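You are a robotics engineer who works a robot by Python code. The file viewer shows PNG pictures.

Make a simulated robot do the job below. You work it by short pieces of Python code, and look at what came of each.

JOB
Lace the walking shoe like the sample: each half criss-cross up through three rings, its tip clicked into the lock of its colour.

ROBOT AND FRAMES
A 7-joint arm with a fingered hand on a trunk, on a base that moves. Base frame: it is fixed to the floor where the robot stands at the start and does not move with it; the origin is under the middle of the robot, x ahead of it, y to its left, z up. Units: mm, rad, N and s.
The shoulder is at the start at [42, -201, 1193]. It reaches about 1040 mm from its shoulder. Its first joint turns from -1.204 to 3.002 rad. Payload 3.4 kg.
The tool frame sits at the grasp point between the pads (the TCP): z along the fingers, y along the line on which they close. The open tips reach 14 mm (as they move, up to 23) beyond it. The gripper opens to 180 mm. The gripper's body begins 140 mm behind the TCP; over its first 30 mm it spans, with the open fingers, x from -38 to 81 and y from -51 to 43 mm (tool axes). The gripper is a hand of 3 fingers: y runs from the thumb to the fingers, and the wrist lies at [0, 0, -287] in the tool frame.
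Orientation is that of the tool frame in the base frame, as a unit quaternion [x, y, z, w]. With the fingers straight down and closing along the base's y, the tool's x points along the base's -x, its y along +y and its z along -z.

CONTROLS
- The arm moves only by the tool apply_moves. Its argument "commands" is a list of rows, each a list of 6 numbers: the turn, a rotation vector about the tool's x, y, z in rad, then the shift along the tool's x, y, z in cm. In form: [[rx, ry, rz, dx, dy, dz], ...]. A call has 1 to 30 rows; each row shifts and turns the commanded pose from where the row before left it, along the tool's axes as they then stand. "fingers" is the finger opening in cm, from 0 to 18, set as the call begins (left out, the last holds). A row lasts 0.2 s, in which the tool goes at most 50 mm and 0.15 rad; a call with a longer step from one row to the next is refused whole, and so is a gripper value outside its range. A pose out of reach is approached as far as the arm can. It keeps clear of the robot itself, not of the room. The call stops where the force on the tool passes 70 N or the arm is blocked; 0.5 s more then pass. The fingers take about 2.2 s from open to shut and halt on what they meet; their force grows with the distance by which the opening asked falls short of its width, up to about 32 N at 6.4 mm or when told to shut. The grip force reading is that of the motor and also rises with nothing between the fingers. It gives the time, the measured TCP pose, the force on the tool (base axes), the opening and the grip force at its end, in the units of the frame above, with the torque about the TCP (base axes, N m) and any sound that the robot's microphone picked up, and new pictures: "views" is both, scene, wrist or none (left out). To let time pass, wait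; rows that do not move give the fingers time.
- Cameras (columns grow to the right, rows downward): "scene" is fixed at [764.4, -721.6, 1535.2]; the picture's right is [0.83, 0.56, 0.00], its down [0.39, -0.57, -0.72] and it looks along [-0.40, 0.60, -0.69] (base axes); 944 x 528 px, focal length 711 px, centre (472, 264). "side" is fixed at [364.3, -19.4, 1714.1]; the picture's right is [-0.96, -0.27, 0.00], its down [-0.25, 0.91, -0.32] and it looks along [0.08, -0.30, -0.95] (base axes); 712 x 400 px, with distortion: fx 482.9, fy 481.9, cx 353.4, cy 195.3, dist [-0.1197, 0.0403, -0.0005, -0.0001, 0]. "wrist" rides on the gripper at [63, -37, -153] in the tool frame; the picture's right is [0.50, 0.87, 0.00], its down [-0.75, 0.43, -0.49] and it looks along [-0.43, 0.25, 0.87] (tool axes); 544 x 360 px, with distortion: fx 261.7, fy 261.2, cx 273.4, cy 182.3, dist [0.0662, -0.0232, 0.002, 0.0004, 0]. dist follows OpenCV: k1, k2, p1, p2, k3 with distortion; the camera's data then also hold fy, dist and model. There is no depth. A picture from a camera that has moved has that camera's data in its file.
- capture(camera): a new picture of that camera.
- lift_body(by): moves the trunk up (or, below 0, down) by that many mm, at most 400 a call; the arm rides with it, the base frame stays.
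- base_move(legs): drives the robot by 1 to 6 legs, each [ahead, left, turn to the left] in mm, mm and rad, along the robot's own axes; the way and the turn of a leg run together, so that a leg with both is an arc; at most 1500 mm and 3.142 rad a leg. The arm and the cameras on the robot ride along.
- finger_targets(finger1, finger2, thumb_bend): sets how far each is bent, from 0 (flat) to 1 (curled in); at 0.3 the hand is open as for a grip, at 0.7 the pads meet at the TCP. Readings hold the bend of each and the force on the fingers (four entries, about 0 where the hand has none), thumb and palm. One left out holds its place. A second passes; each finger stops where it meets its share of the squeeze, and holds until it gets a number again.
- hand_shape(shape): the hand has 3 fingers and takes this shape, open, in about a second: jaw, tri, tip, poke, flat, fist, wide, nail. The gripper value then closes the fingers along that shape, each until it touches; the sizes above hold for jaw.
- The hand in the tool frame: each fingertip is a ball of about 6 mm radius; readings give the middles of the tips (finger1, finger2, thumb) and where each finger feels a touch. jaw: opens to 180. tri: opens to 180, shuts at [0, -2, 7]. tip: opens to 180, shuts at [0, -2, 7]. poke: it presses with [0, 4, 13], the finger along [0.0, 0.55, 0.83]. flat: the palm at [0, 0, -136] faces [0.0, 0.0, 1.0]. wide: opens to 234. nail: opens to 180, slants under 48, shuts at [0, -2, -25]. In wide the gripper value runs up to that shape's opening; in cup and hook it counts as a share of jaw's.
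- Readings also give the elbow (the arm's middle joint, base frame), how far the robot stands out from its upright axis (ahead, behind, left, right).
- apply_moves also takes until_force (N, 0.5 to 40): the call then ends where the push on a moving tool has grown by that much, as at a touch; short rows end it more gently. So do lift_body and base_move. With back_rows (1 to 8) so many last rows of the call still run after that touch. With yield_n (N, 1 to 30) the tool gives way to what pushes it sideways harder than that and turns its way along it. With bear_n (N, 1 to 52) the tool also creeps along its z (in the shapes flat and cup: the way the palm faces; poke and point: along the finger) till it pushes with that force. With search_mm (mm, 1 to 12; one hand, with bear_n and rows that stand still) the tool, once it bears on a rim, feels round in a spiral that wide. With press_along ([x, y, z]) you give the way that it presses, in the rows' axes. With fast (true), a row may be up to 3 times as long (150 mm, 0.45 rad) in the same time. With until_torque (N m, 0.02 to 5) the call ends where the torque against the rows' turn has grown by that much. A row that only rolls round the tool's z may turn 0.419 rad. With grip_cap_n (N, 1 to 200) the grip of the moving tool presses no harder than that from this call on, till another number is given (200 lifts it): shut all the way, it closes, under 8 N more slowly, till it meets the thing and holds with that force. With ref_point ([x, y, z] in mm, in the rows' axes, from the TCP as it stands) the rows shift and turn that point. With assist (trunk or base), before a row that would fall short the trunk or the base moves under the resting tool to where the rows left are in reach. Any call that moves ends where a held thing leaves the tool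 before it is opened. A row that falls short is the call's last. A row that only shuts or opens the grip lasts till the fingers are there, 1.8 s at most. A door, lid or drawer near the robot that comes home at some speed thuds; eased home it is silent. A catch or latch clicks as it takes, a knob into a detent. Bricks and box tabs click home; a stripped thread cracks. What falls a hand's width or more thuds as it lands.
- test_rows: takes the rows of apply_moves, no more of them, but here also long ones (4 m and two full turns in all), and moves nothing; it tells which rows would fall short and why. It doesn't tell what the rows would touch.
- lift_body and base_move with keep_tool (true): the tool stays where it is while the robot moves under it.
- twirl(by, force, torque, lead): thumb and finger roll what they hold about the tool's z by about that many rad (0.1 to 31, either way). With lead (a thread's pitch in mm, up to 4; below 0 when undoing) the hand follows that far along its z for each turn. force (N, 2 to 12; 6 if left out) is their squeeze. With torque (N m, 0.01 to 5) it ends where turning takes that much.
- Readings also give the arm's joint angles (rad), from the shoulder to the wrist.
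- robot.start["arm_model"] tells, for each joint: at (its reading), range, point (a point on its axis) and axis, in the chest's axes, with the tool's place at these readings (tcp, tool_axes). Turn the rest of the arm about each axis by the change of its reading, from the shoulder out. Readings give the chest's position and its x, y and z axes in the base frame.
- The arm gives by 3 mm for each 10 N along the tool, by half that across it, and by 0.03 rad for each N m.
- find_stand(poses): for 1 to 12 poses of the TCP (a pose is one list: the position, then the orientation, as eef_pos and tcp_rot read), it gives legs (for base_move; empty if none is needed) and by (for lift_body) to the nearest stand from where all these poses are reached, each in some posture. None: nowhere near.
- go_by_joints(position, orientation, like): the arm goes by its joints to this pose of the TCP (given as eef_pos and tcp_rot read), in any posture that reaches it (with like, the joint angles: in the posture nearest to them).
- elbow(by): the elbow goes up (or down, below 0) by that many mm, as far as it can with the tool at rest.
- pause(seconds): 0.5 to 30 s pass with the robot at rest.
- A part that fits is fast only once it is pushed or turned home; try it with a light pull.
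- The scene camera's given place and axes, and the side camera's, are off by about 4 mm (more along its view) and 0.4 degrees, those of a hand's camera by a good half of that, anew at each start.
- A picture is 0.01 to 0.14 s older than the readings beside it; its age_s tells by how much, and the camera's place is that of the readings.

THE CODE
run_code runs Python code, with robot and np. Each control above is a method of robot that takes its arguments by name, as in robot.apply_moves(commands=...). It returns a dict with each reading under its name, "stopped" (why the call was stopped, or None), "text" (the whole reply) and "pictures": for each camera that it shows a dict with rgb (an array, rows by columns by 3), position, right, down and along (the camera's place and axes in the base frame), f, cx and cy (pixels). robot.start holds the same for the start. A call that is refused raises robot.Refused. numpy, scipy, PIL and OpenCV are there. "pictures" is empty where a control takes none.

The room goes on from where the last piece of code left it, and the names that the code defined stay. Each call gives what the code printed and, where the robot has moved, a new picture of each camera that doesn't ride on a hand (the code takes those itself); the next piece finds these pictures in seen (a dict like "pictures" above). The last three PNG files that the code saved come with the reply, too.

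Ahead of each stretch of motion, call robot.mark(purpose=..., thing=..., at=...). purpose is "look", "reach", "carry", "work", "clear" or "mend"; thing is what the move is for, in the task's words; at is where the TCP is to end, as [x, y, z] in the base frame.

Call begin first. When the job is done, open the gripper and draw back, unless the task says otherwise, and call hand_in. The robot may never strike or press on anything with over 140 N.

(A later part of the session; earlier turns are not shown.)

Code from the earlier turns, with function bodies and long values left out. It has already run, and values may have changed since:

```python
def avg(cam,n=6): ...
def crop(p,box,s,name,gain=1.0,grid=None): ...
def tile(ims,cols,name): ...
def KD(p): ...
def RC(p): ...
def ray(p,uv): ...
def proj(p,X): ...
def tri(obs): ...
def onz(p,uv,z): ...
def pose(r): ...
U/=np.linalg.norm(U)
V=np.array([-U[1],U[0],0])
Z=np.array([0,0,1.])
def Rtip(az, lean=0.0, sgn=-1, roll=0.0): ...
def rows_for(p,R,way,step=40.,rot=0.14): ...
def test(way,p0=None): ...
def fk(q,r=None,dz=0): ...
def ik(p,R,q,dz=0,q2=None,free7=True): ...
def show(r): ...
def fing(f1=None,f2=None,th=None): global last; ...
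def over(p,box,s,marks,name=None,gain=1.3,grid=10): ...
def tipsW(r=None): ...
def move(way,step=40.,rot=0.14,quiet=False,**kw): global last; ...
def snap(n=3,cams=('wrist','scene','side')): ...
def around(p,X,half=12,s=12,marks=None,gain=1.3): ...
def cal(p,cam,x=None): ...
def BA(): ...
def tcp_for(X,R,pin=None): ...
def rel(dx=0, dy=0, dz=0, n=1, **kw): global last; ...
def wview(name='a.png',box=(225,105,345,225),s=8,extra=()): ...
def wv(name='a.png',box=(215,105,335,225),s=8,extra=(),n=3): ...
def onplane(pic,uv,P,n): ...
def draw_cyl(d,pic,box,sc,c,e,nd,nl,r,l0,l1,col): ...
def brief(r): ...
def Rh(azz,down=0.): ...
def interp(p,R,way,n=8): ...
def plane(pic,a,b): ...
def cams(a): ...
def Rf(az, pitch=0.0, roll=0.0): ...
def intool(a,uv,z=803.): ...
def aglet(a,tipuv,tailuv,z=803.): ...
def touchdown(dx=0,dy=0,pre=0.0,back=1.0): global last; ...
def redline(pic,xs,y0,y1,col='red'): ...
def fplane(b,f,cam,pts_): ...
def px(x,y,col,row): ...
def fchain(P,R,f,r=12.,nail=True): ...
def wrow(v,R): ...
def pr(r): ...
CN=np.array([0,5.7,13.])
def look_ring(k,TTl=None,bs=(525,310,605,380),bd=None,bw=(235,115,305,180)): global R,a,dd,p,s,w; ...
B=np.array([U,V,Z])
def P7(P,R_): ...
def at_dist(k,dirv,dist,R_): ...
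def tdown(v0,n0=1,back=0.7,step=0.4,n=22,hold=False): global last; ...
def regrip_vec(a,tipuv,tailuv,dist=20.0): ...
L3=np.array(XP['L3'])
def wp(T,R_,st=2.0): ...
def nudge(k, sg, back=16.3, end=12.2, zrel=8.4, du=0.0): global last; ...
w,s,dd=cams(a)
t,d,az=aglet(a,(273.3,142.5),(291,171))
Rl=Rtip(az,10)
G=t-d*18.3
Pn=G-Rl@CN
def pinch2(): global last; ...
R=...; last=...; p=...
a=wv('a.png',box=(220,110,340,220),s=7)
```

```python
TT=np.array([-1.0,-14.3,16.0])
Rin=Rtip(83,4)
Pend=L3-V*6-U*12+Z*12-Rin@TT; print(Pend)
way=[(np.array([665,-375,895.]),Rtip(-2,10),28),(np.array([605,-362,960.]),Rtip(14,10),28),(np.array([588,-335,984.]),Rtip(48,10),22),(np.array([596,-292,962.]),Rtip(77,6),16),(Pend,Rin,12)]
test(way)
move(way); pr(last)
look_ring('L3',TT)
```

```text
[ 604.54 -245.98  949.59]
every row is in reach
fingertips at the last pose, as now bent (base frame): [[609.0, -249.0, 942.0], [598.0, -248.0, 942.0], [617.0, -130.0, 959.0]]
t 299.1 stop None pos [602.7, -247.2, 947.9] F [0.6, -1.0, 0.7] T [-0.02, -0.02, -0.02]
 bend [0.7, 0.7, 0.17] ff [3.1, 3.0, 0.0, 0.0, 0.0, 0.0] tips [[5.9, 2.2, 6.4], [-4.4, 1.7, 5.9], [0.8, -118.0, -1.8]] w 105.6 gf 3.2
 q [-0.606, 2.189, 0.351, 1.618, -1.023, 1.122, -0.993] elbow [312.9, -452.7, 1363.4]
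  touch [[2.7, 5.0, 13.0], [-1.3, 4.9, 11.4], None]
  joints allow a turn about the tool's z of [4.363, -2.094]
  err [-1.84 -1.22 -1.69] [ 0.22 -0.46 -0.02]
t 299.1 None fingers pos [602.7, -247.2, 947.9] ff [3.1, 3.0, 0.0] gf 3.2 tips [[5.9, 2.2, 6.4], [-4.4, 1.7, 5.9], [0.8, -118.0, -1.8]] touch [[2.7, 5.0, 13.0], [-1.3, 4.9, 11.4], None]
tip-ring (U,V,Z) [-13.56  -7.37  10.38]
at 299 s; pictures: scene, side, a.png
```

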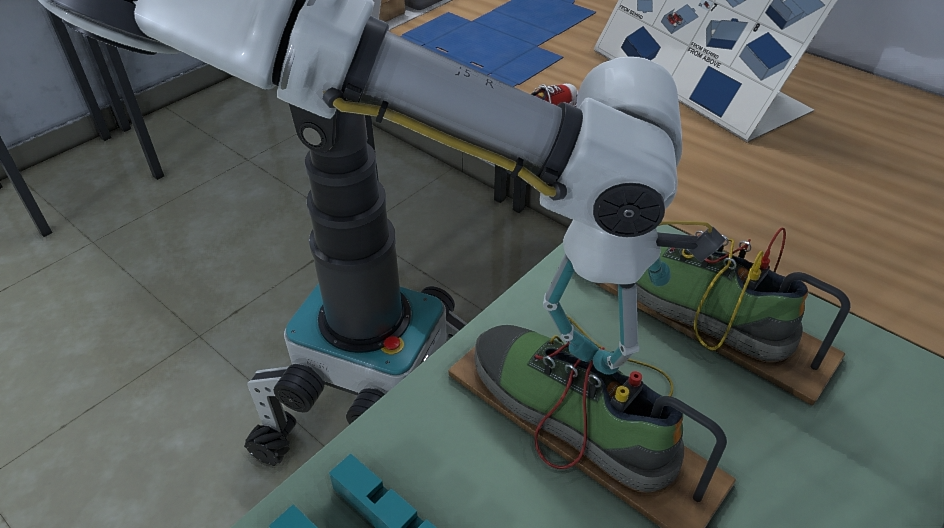

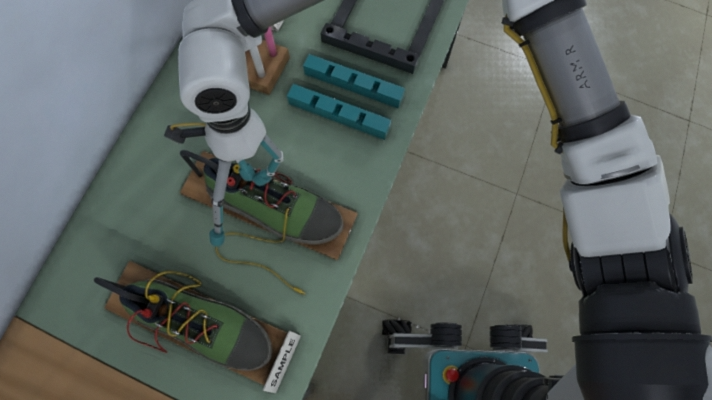

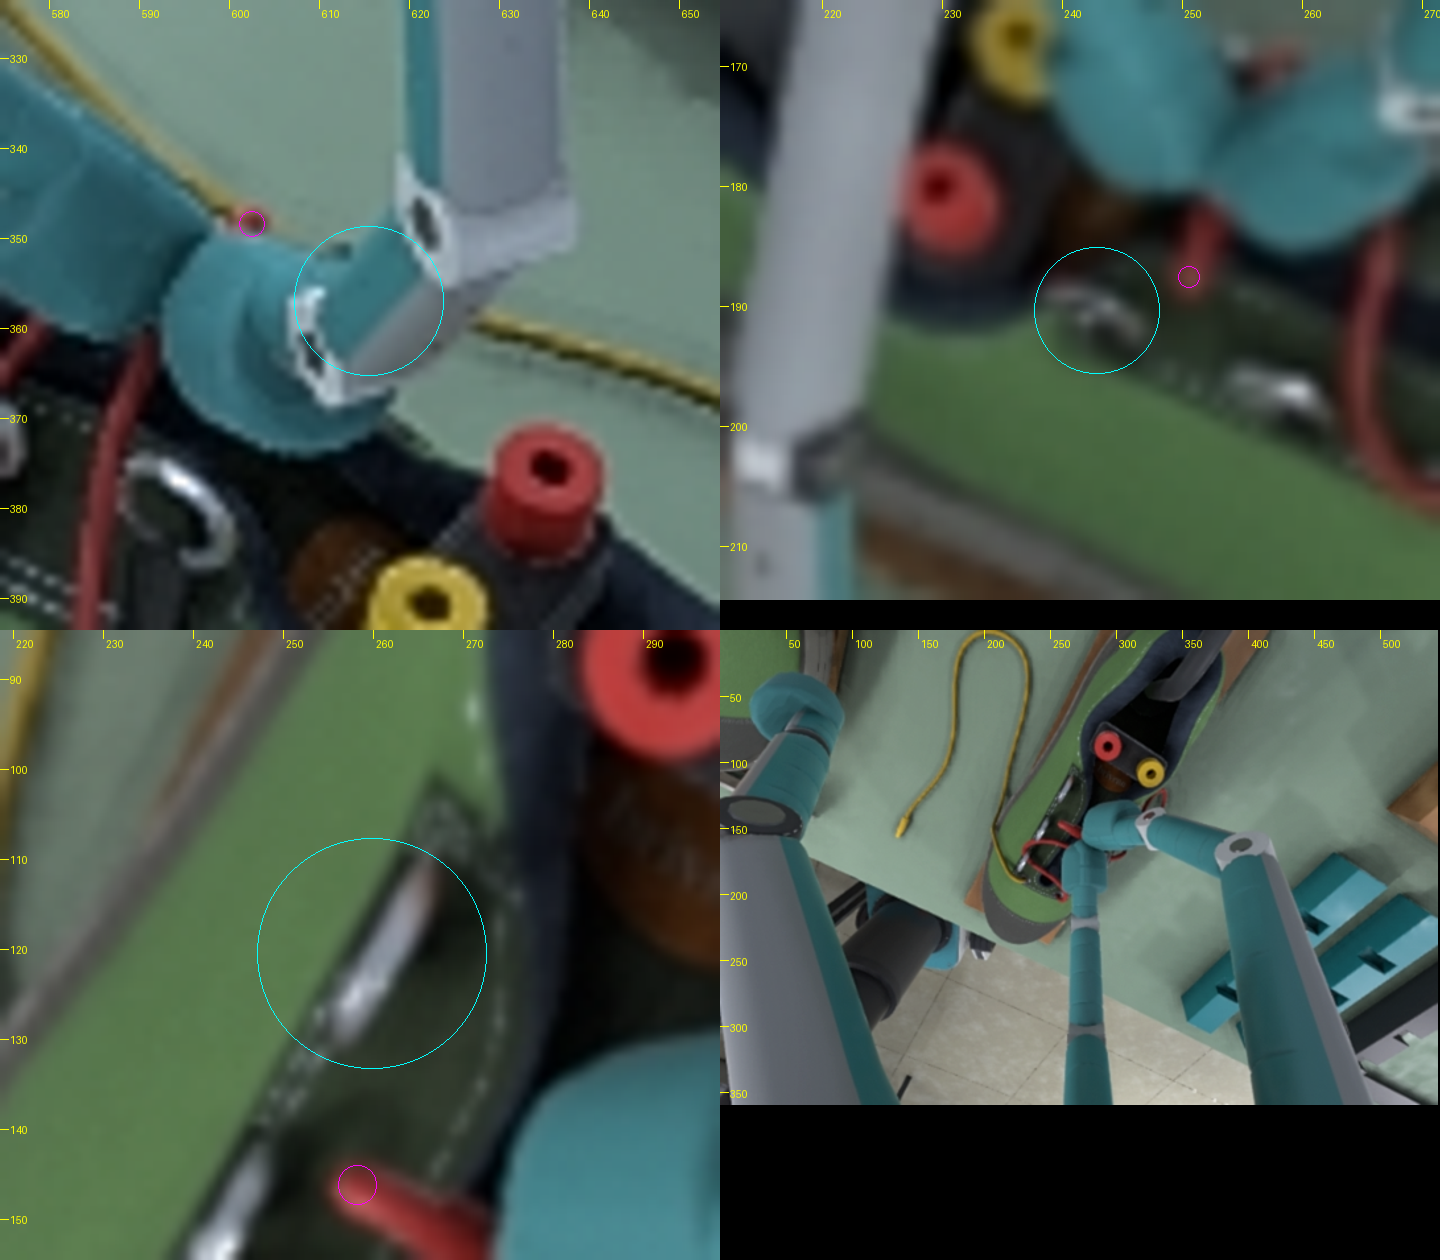

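```python
X,res=tri([(w,(255.3,145.0)),(s,(603.0,347.3)),(dd,(250.3,188.8))]); print(R.T@(X-p),res)
Xr=onz(w,(260.8,119.7),L3[2]); print(B@(Xr-L3),'ring-tip',B@(Xr-X))
TT=R.T@(X-p); T0=X
T1=Xr-V*3.0-U*0.3+Z*0.0
way=[wp(T0-Z*7+U*2,Rtip(83,5),5),wp(T1,Rtip(83,7),4)]
move(way,until_force=2.0); pr(last)
look_ring('L3',TT)
```

```text
[ -1.51 -16.32  16.61] [array([0.07, 0.1 ]), array([0.13, 0.01]), array([0.05, 0.02])]
[ 0.79 -0.34  0.  ] ring-tip [14.87  4.97 -9.92]
t 300.8 stop None pos [617.6, -248.7, 937.4] F [-0.3, 0.1, -0.5] T [0.04, 0.02, -0.08]
 bend [0.7, 0.7, 0.17] ff [3.0, 3.2, 0.0, 0.0, 0.0, 0.0] tips [[5.9, 2.2, 6.4], [-4.4, 1.7, 5.9], [0.8, -118.0, -1.8]] w 105.6 gf 3.0
 q [-0.663, 2.176, 0.372, 1.56, -0.981, 1.108, -1.056] elbow [320.1, -448.8, 1347.8]
  touch [[2.9, 5.4, 13.4], [-2.6, 5.1, 11.7], None]
  joints allow a turn about the tool's z of [4.363, -1.92]
  err [ 0.17 -0.95  0.28] [-0.44  0.33  0.13]
t 300.8 None fingers pos [617.6, -248.7, 937.4] ff [3.0, 3.2, 0.0] gf 3.0 tips [[5.9, 2.2, 6.4], [-4.4, 1.7, 5.9], [0.8, -118.0, -1.8]] touch [[2.9, 5.4, 13.4], [-2.6, 5.1, 11.7], None]
tip-ring (U,V,Z) [ 0.67 -4.38  0.14]
at 301 s; pictures: scene, side, a.png
```

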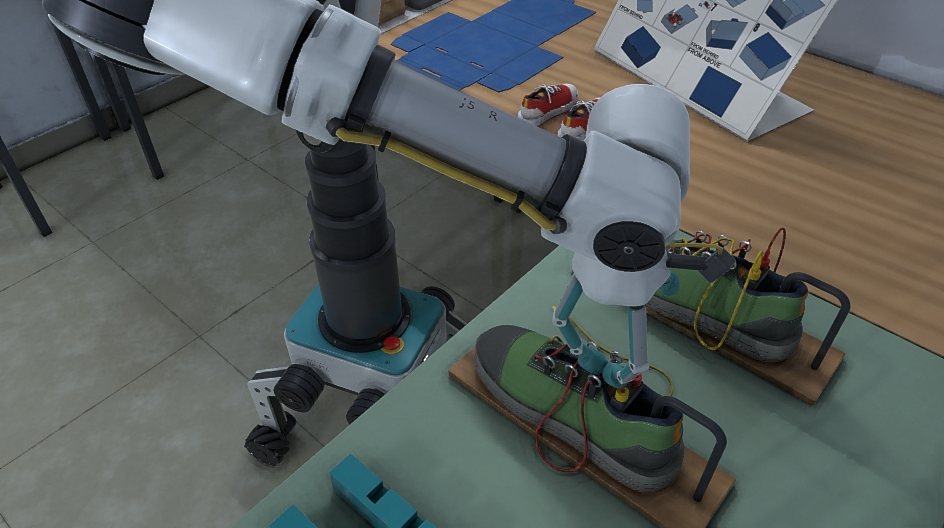

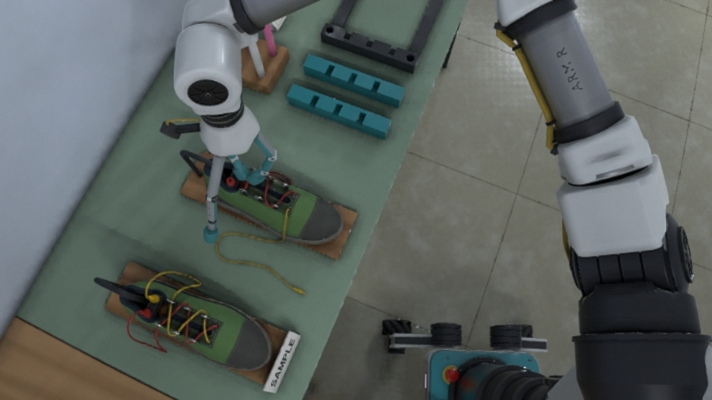

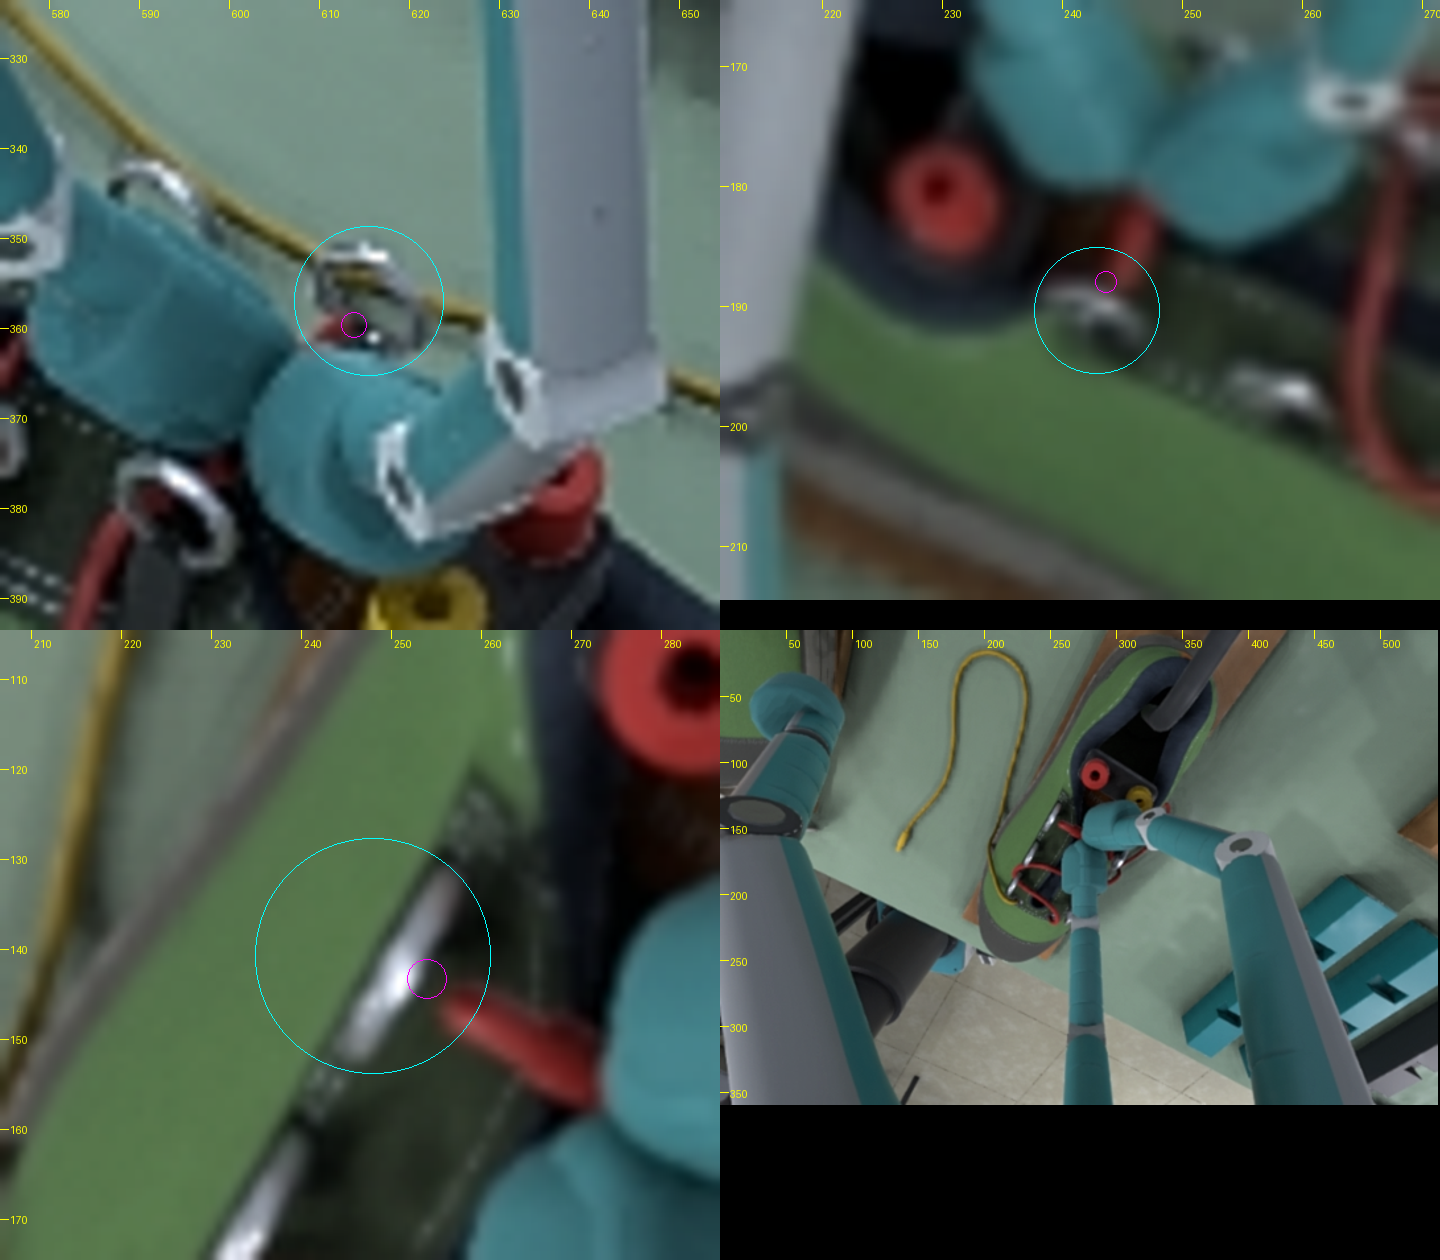

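```python
p,R=pose(last); T1=p+R@TT
robot.mark(purpose='work',thing='red lace tip through third left ring',at=[float(x) for x in p+V*14])
way=[wp(T1+V*5.5+U*0.3,Rtip(83,11),2.5),wp(T1+V*11-Z*0.2+U*0.3,Rtip(83,15),2.5),wp(T1+V*20-Z*0.5+U*0.3,Rtip(83,15),0.8)]
move(way,rot=0.06,until_force=1.2); pr(last); print(last['force'])
print([B@(t-L3) for t in tipsW()[:2]])
look_ring('L3',TT)
```

```text
t 304.4 stop stopped in row 16: the force on the tool changed by as much as was asked; the commanded pose now lies on the row's line, as far along as the tool got pos [620.9, -233.1, 935.2] F [-0.4, -0.9, 0.2] T [-0.01, -0.03, 0.03]
 bend [0.7, 0.7, 0.17] ff [3.9, 3.4, 0.1, 0.0, 0.1, 0.0] tips [[4.7, 2.6, 6.4], [-5.3, 3.0, 5.9], [0.8, -118.0, -1.8]] w 106.2 gf 4.3
 q [-0.686, 2.082, 0.407, 1.566, -0.92, 1.054, -1.136] elbow [307.6, -473.7, 1322.4]
  touch [[3.1, 3.8, 12.3], [-2.4, 6.9, 11.6], None]
  joints allow a turn about the tool's z of [4.712, -1.92]
  stopped in row 16 the force on the tool changed by as much as was asked; the commanded pose now lies on the row's line, as far along as the tool got
  err [ 0.9  -2.28  1.12] [ 0.3  -0.26  0.03]
t 304.4 stopped in row 16: the force on the tool changed by as much as was asked; the commanded pose now lies on the row's line, as far along as the tool got fingers pos [620.9, -233.1, 935.2] ff [3.9, 3.4, 0.1] gf 4.3 tips [[4.7, 2.6, 6.4], [-5.3, 3.0, 5.9], [0.8, -118.0, -1.8]] touch [[3.1, 3.8, 12.3], [-2.4, 6.9, 11.6], None]
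[-0.4, -0.9, 0.2]
[array([ 8.39, -7.4 ,  5.73]), array([-1.61, -7.93,  6.07])]
tip-ring (U,V,Z) [ 2.17 13.54  0.87]
at 304 s; pictures: scene, side, a.png
```

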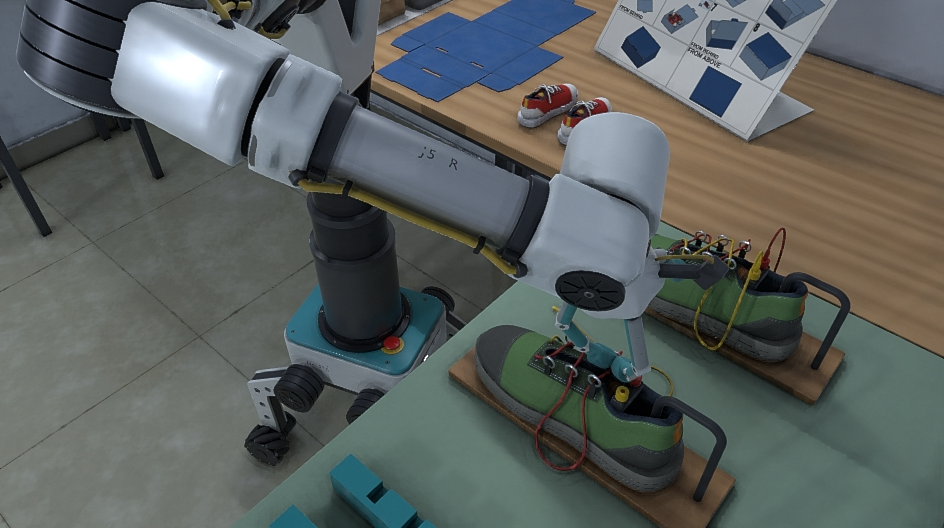

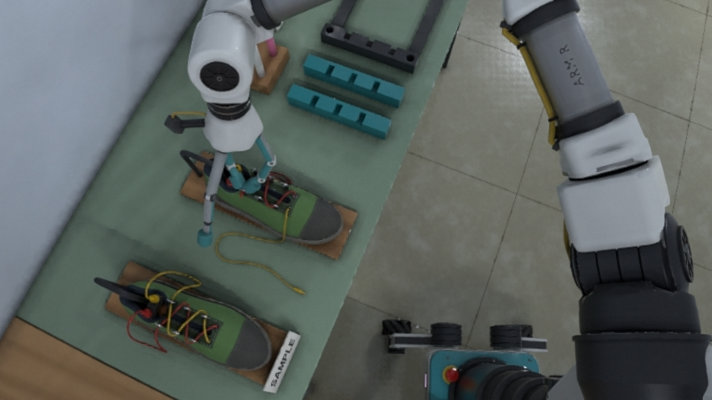

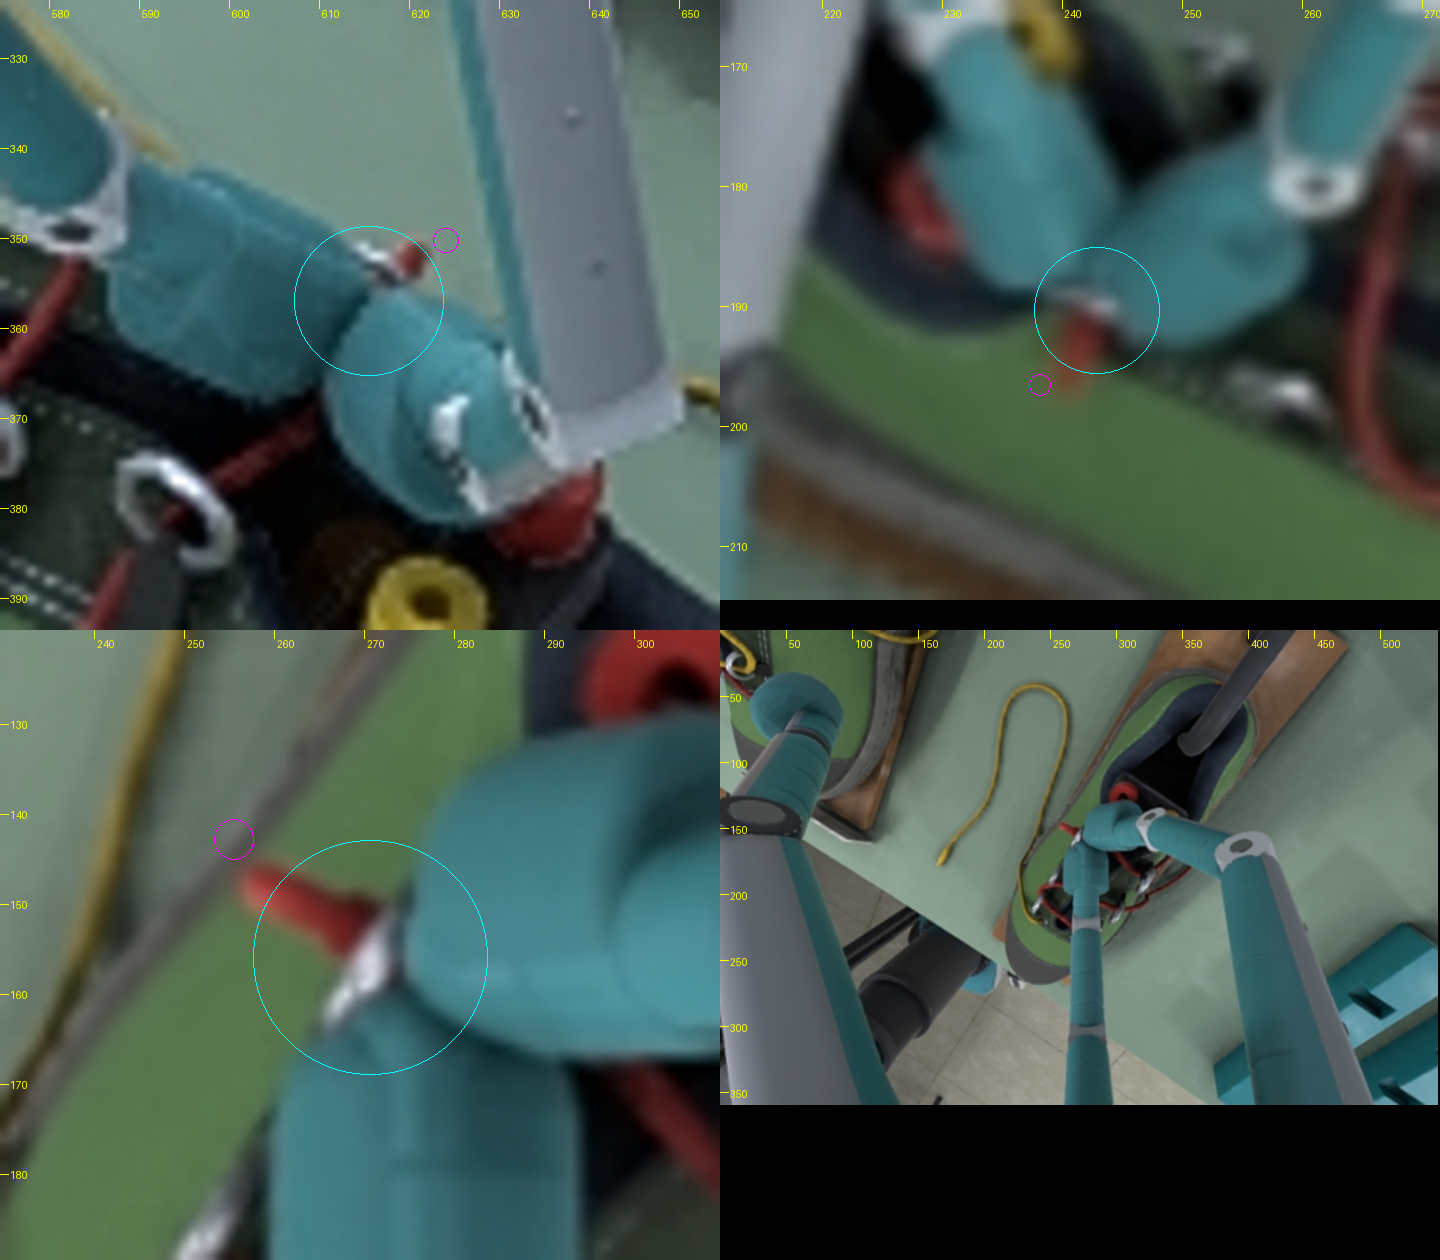

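```python
p,R=pose(last)
last=robot.apply_moves(commands=[wrow(-Z*0.6-V*0.1,R)]*2,until_force=1.5); pr(last)
last=robot.finger_targets(finger1=0.693,finger2=0.693); pr(last)
last=robot.apply_moves(commands=[wrow(-V*3.4+Z*0.4-U*0.3,R)]*3); pr(last)
look_ring('L3')
```

```text
t 305.4 None fingers pos [619.5, -233.8, 933.0] ff [3.6, 3.2, 0.0] gf 3.3 tips [[5.1, 1.6, 5.6], [-5.3, 3.0, 5.9], [0.8, -118.0, -1.8]] touch [[3.2, 3.0, 11.7], [-1.7, 5.1, 11.5], None]
t 306.6 None fingers pos [619.3, -231.7, 932.8] ff [0.1, 0.2, 0.0] gf 0.5 tips [[8.1, 4.0, 6.8], [-8.5, 3.8, 6.8], [0.8, -118.0, -1.8]] touch None
t 307.8 None fingers pos [617.3, -242.5, 933.0] ff [0.1, 0.0, 0.1] gf 0.1 tips [[8.1, 4.0, 6.8], [-8.5, 3.8, 6.8], [0.8, -118.0, -1.8]] touch None
at 308 s; pictures: scene, side, a.png
```

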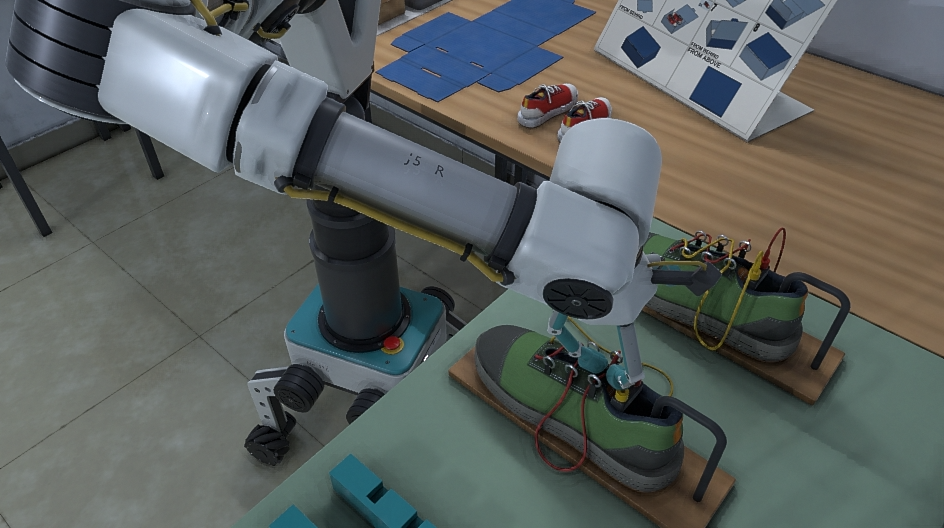

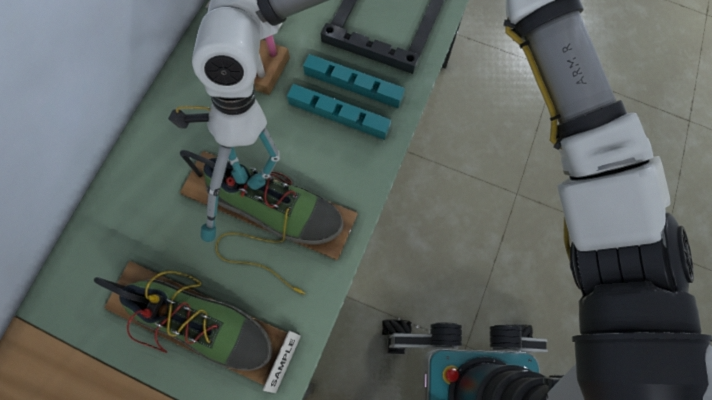

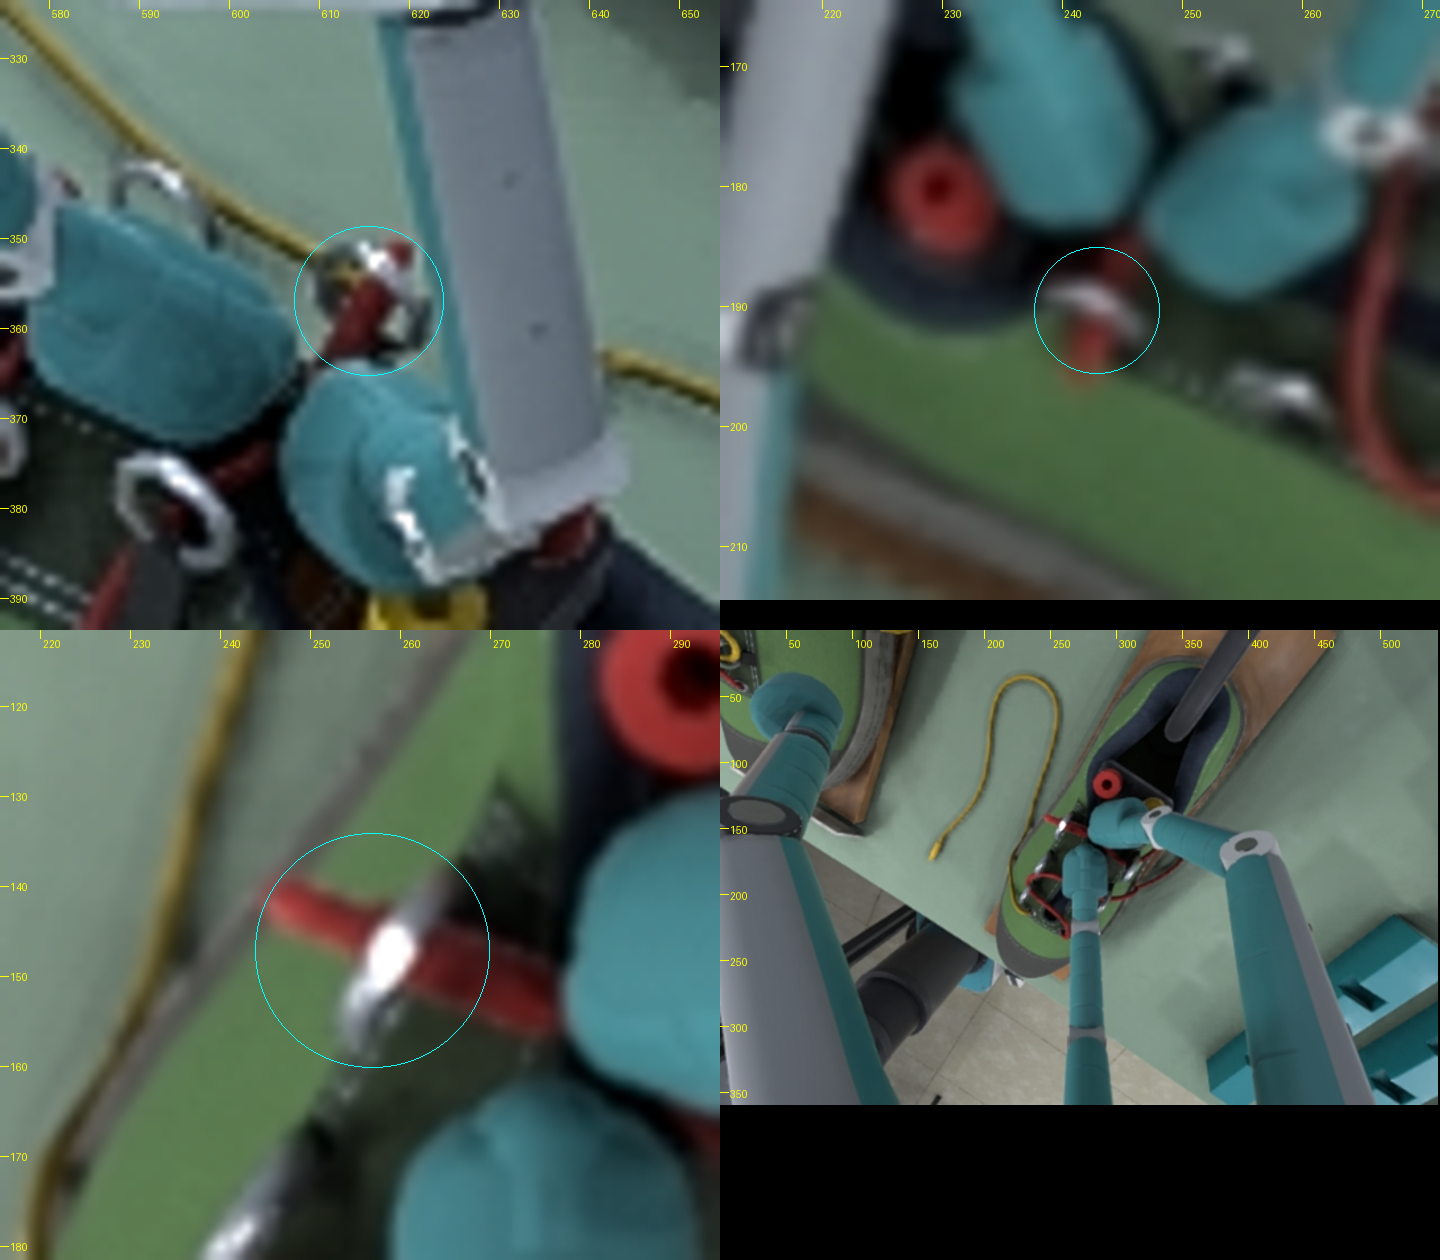

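```python
nudge('L3',+1,back=16.3,end=11.4,zrel=7.8)
look_ring('L3')
```

```text
tcp rel [  1.25 -16.36  10.37]
t 308.9 None fingers pos [617.5, -242.6, 933.4] ff [0.0, 0.0, 0.1] gf 0.0 tips [[5.6, 1.0, 5.5], [-5.0, 1.0, 6.0], [0.8, -118.0, -1.8]] touch None
t 310.1 None fingers pos [618.6, -242.2, 933.4] ff [0.0, 0.1, 0.0] gf 0.1 tips [[5.6, 1.0, 5.5], [-4.3, 0.9, 4.5], [0.8, -118.0, -1.8]] touch None
t 311.6 None fingers pos [618.3, -237.7, 932.2] ff [0.0, 0.0, 0.0] gf 0.0 tips [[5.6, 1.0, 5.5], [-4.3, 0.9, 4.5], [0.8, -118.0, -1.8]] touch None
tcp rel [  1.65 -11.48   9.57]
at 312 s; pictures: scene, side, a.png
```

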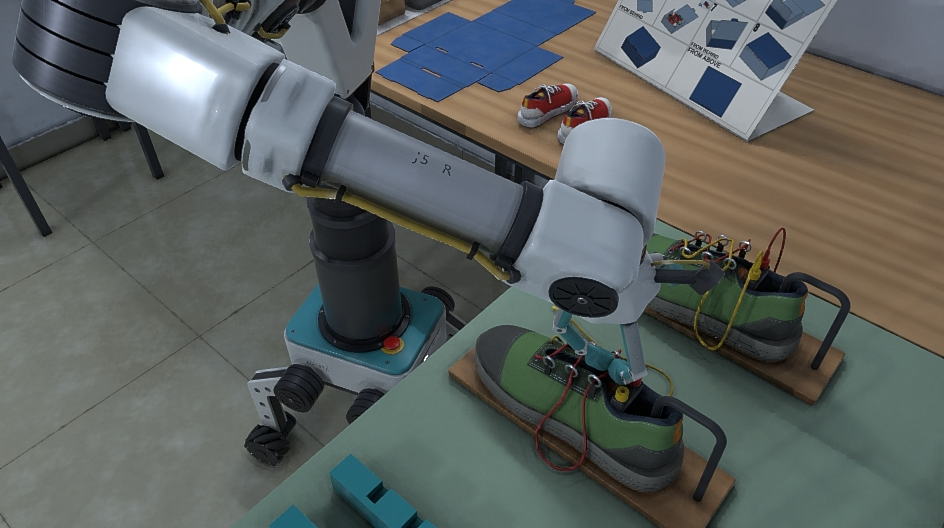

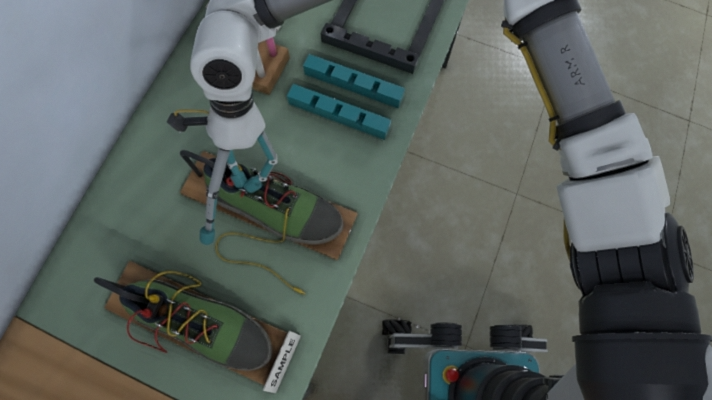

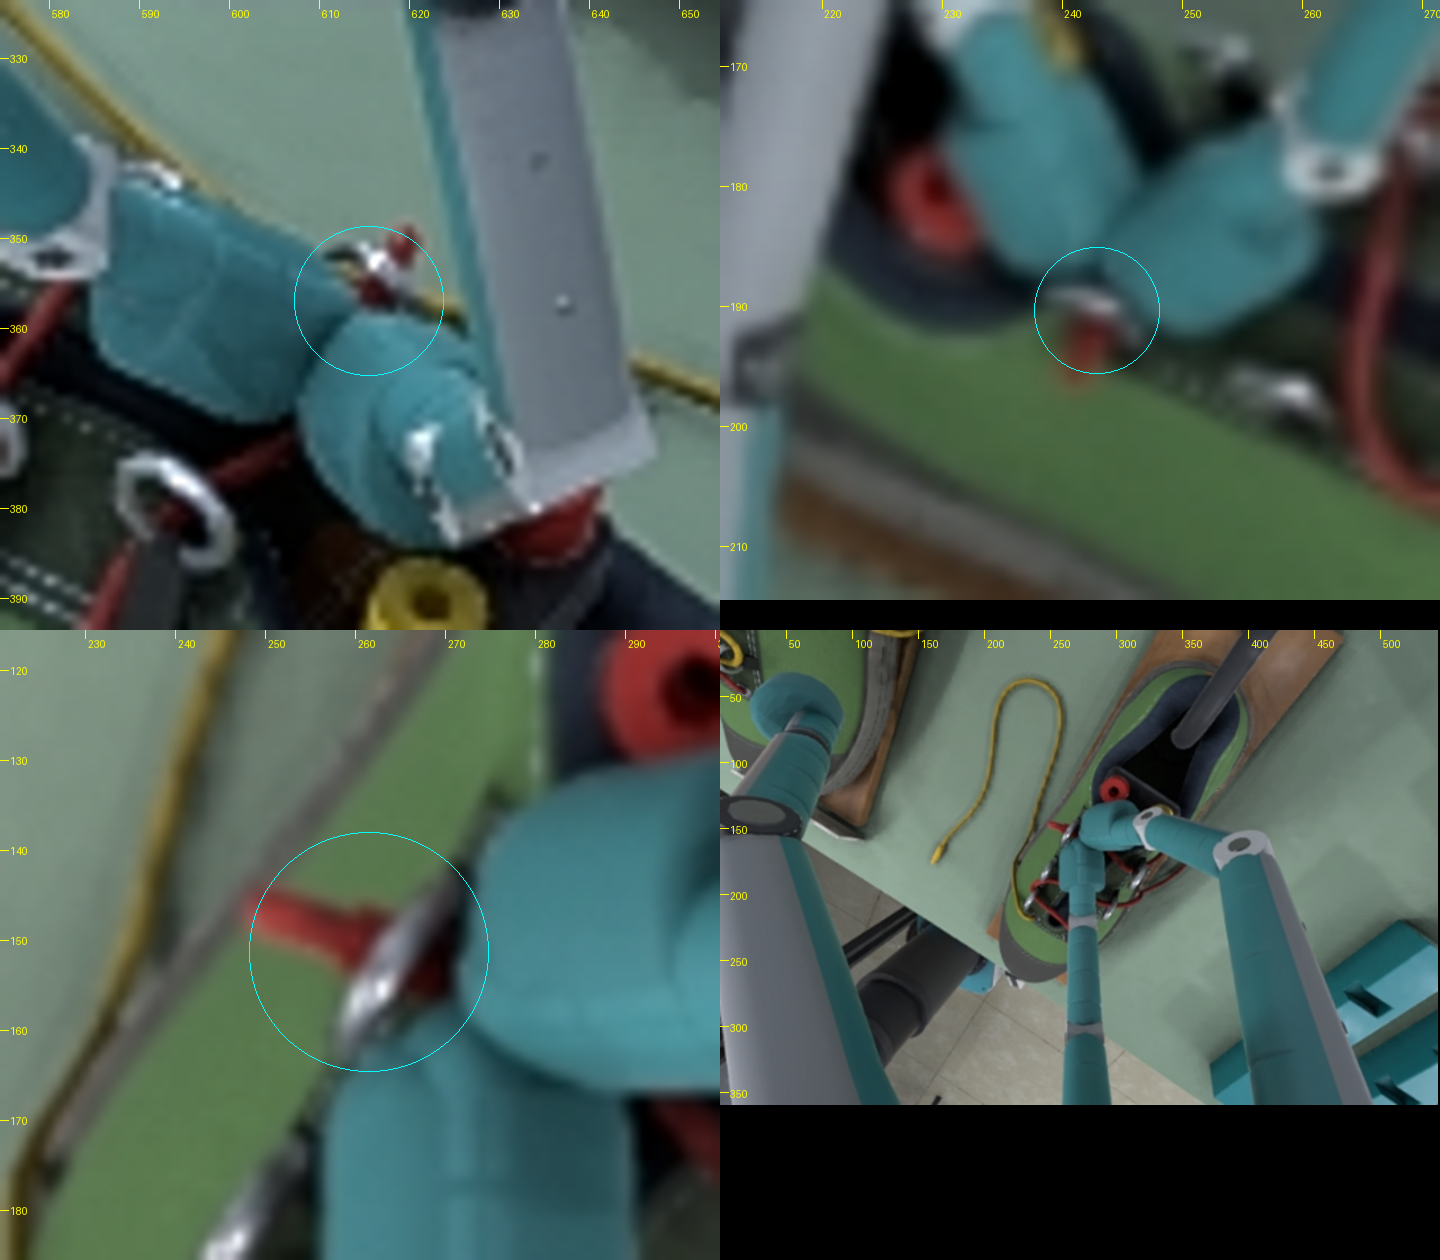

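```python
p,R=pose(last)
robot.mark(purpose='mend',thing='red lace tip: nudge further through third left ring',at=[float(x) for x in p-Z*3])
last=robot.apply_moves(commands=[wrow(-V*2.7,R)]*2+[wrow(-Z*0.7,R)]*5,until_force=1.0); pr(last)
if last['stopped']:
    last=robot.apply_moves(commands=[wrow(Z*0.8,R)]); pr(last)
print(B@(pose(last)[0]-L3))
last=robot.apply_moves(commands=[wrow(V*0.9,R)]*5,until_force=1.5); pr(last)
print(B@(pose(last)[0]-L3))
look_ring('L3')
```

```text
t 313.5 None fingers pos [617.8, -244.1, 927.7] ff [0.1, 0.1, 0.1] gf 0.1 tips [[5.6, 1.0, 5.5], [-4.3, 0.9, 4.5], [0.8, -118.0, -1.8]] touch None
[  1.94 -17.89   5.07]
t 315.7 stopped in row 5: the force on the tool changed by as much as was asked; the commanded pose now lies on the row's line, as far along as the tool got fingers pos [618.5, -238.6, 927.8] ff [0.0, 0.0, 0.1] gf 0.1 tips [[3.2, 1.2, 4.7], [-2.8, 0.1, 5.0], [0.8, -118.0, -1.8]] touch None
[  1.96 -12.35   5.17]
at 316 s; pictures: scene, side, a.png
```

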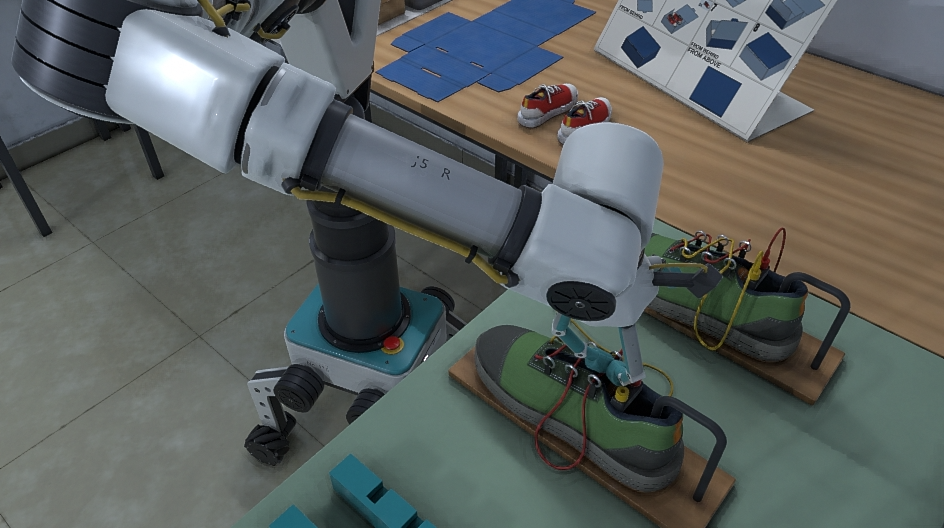

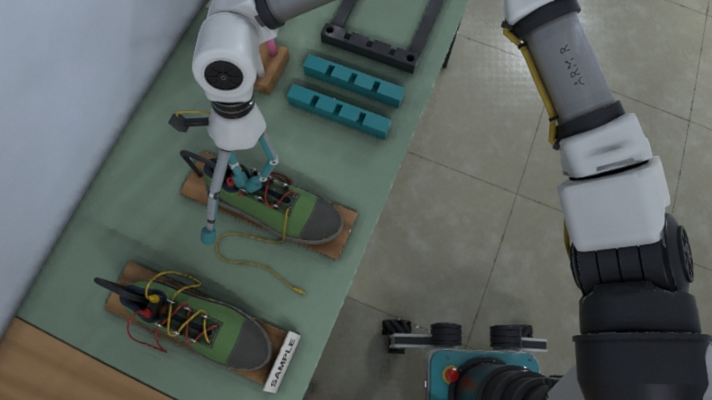

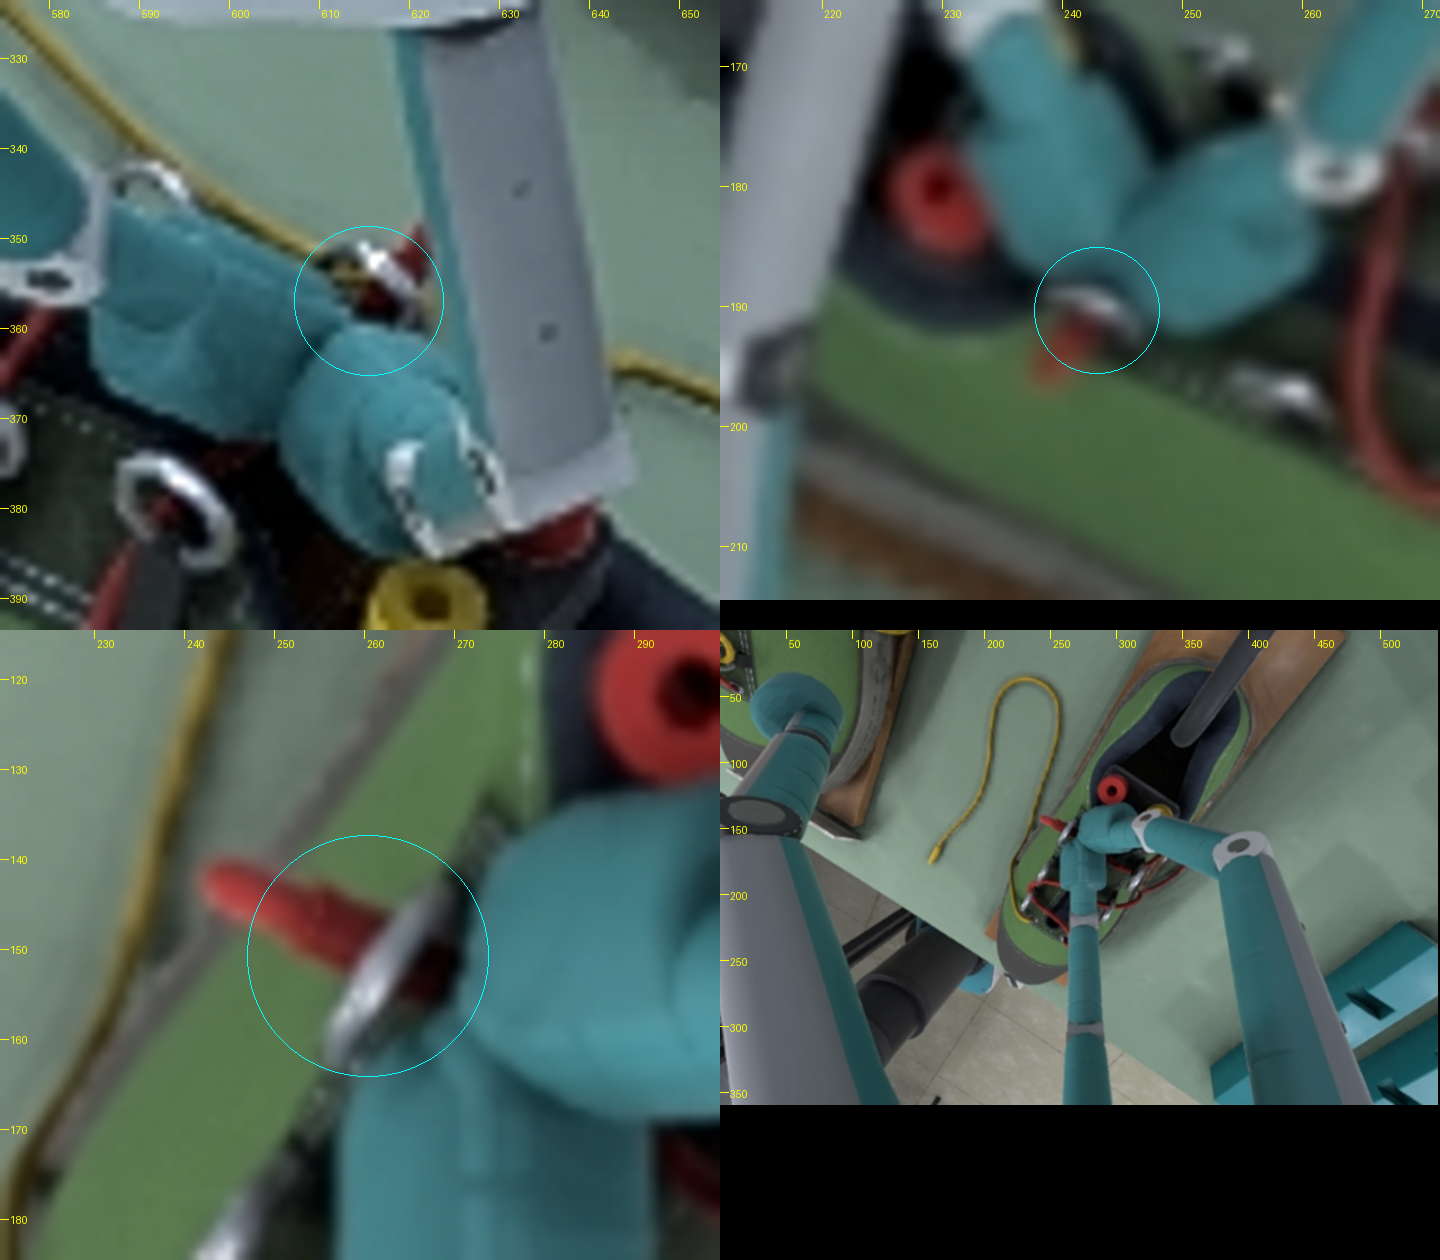

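```python
p,R=pose(last)
robot.mark(purpose='reach',thing='red lace tip outside third left ring',at=[float(x) for x in L3+V*11+Z*8])
last=robot.apply_moves(commands=[wrow(-V*0.7+Z*3,R),wrow(Z*7,R),wrow(Z*9,R),wrow(Z*8+V*3,R)]); pr(last)
last=robot.finger_targets(finger1=0.69,finger2=0.69); pr(last)
look_ring('L3')
```

```text
t 316.9 None fingers pos [618.0, -236.9, 954.6] ff [0.0, 0.0, 0.0] gf 0.0 tips [[3.2, 1.2, 4.7], [-2.8, 0.1, 5.0], [0.8, -118.0, -1.8]] touch None
t 317.8 None fingers pos [618.1, -236.9, 954.7] ff [0.0, 0.0, 0.0] gf 0.1 tips [[7.1, 3.8, 7.0], [-6.7, 4.2, 7.0], [0.8, -118.0, -1.8]] touch None
at 318 s; pictures: scene, side, a.png
```

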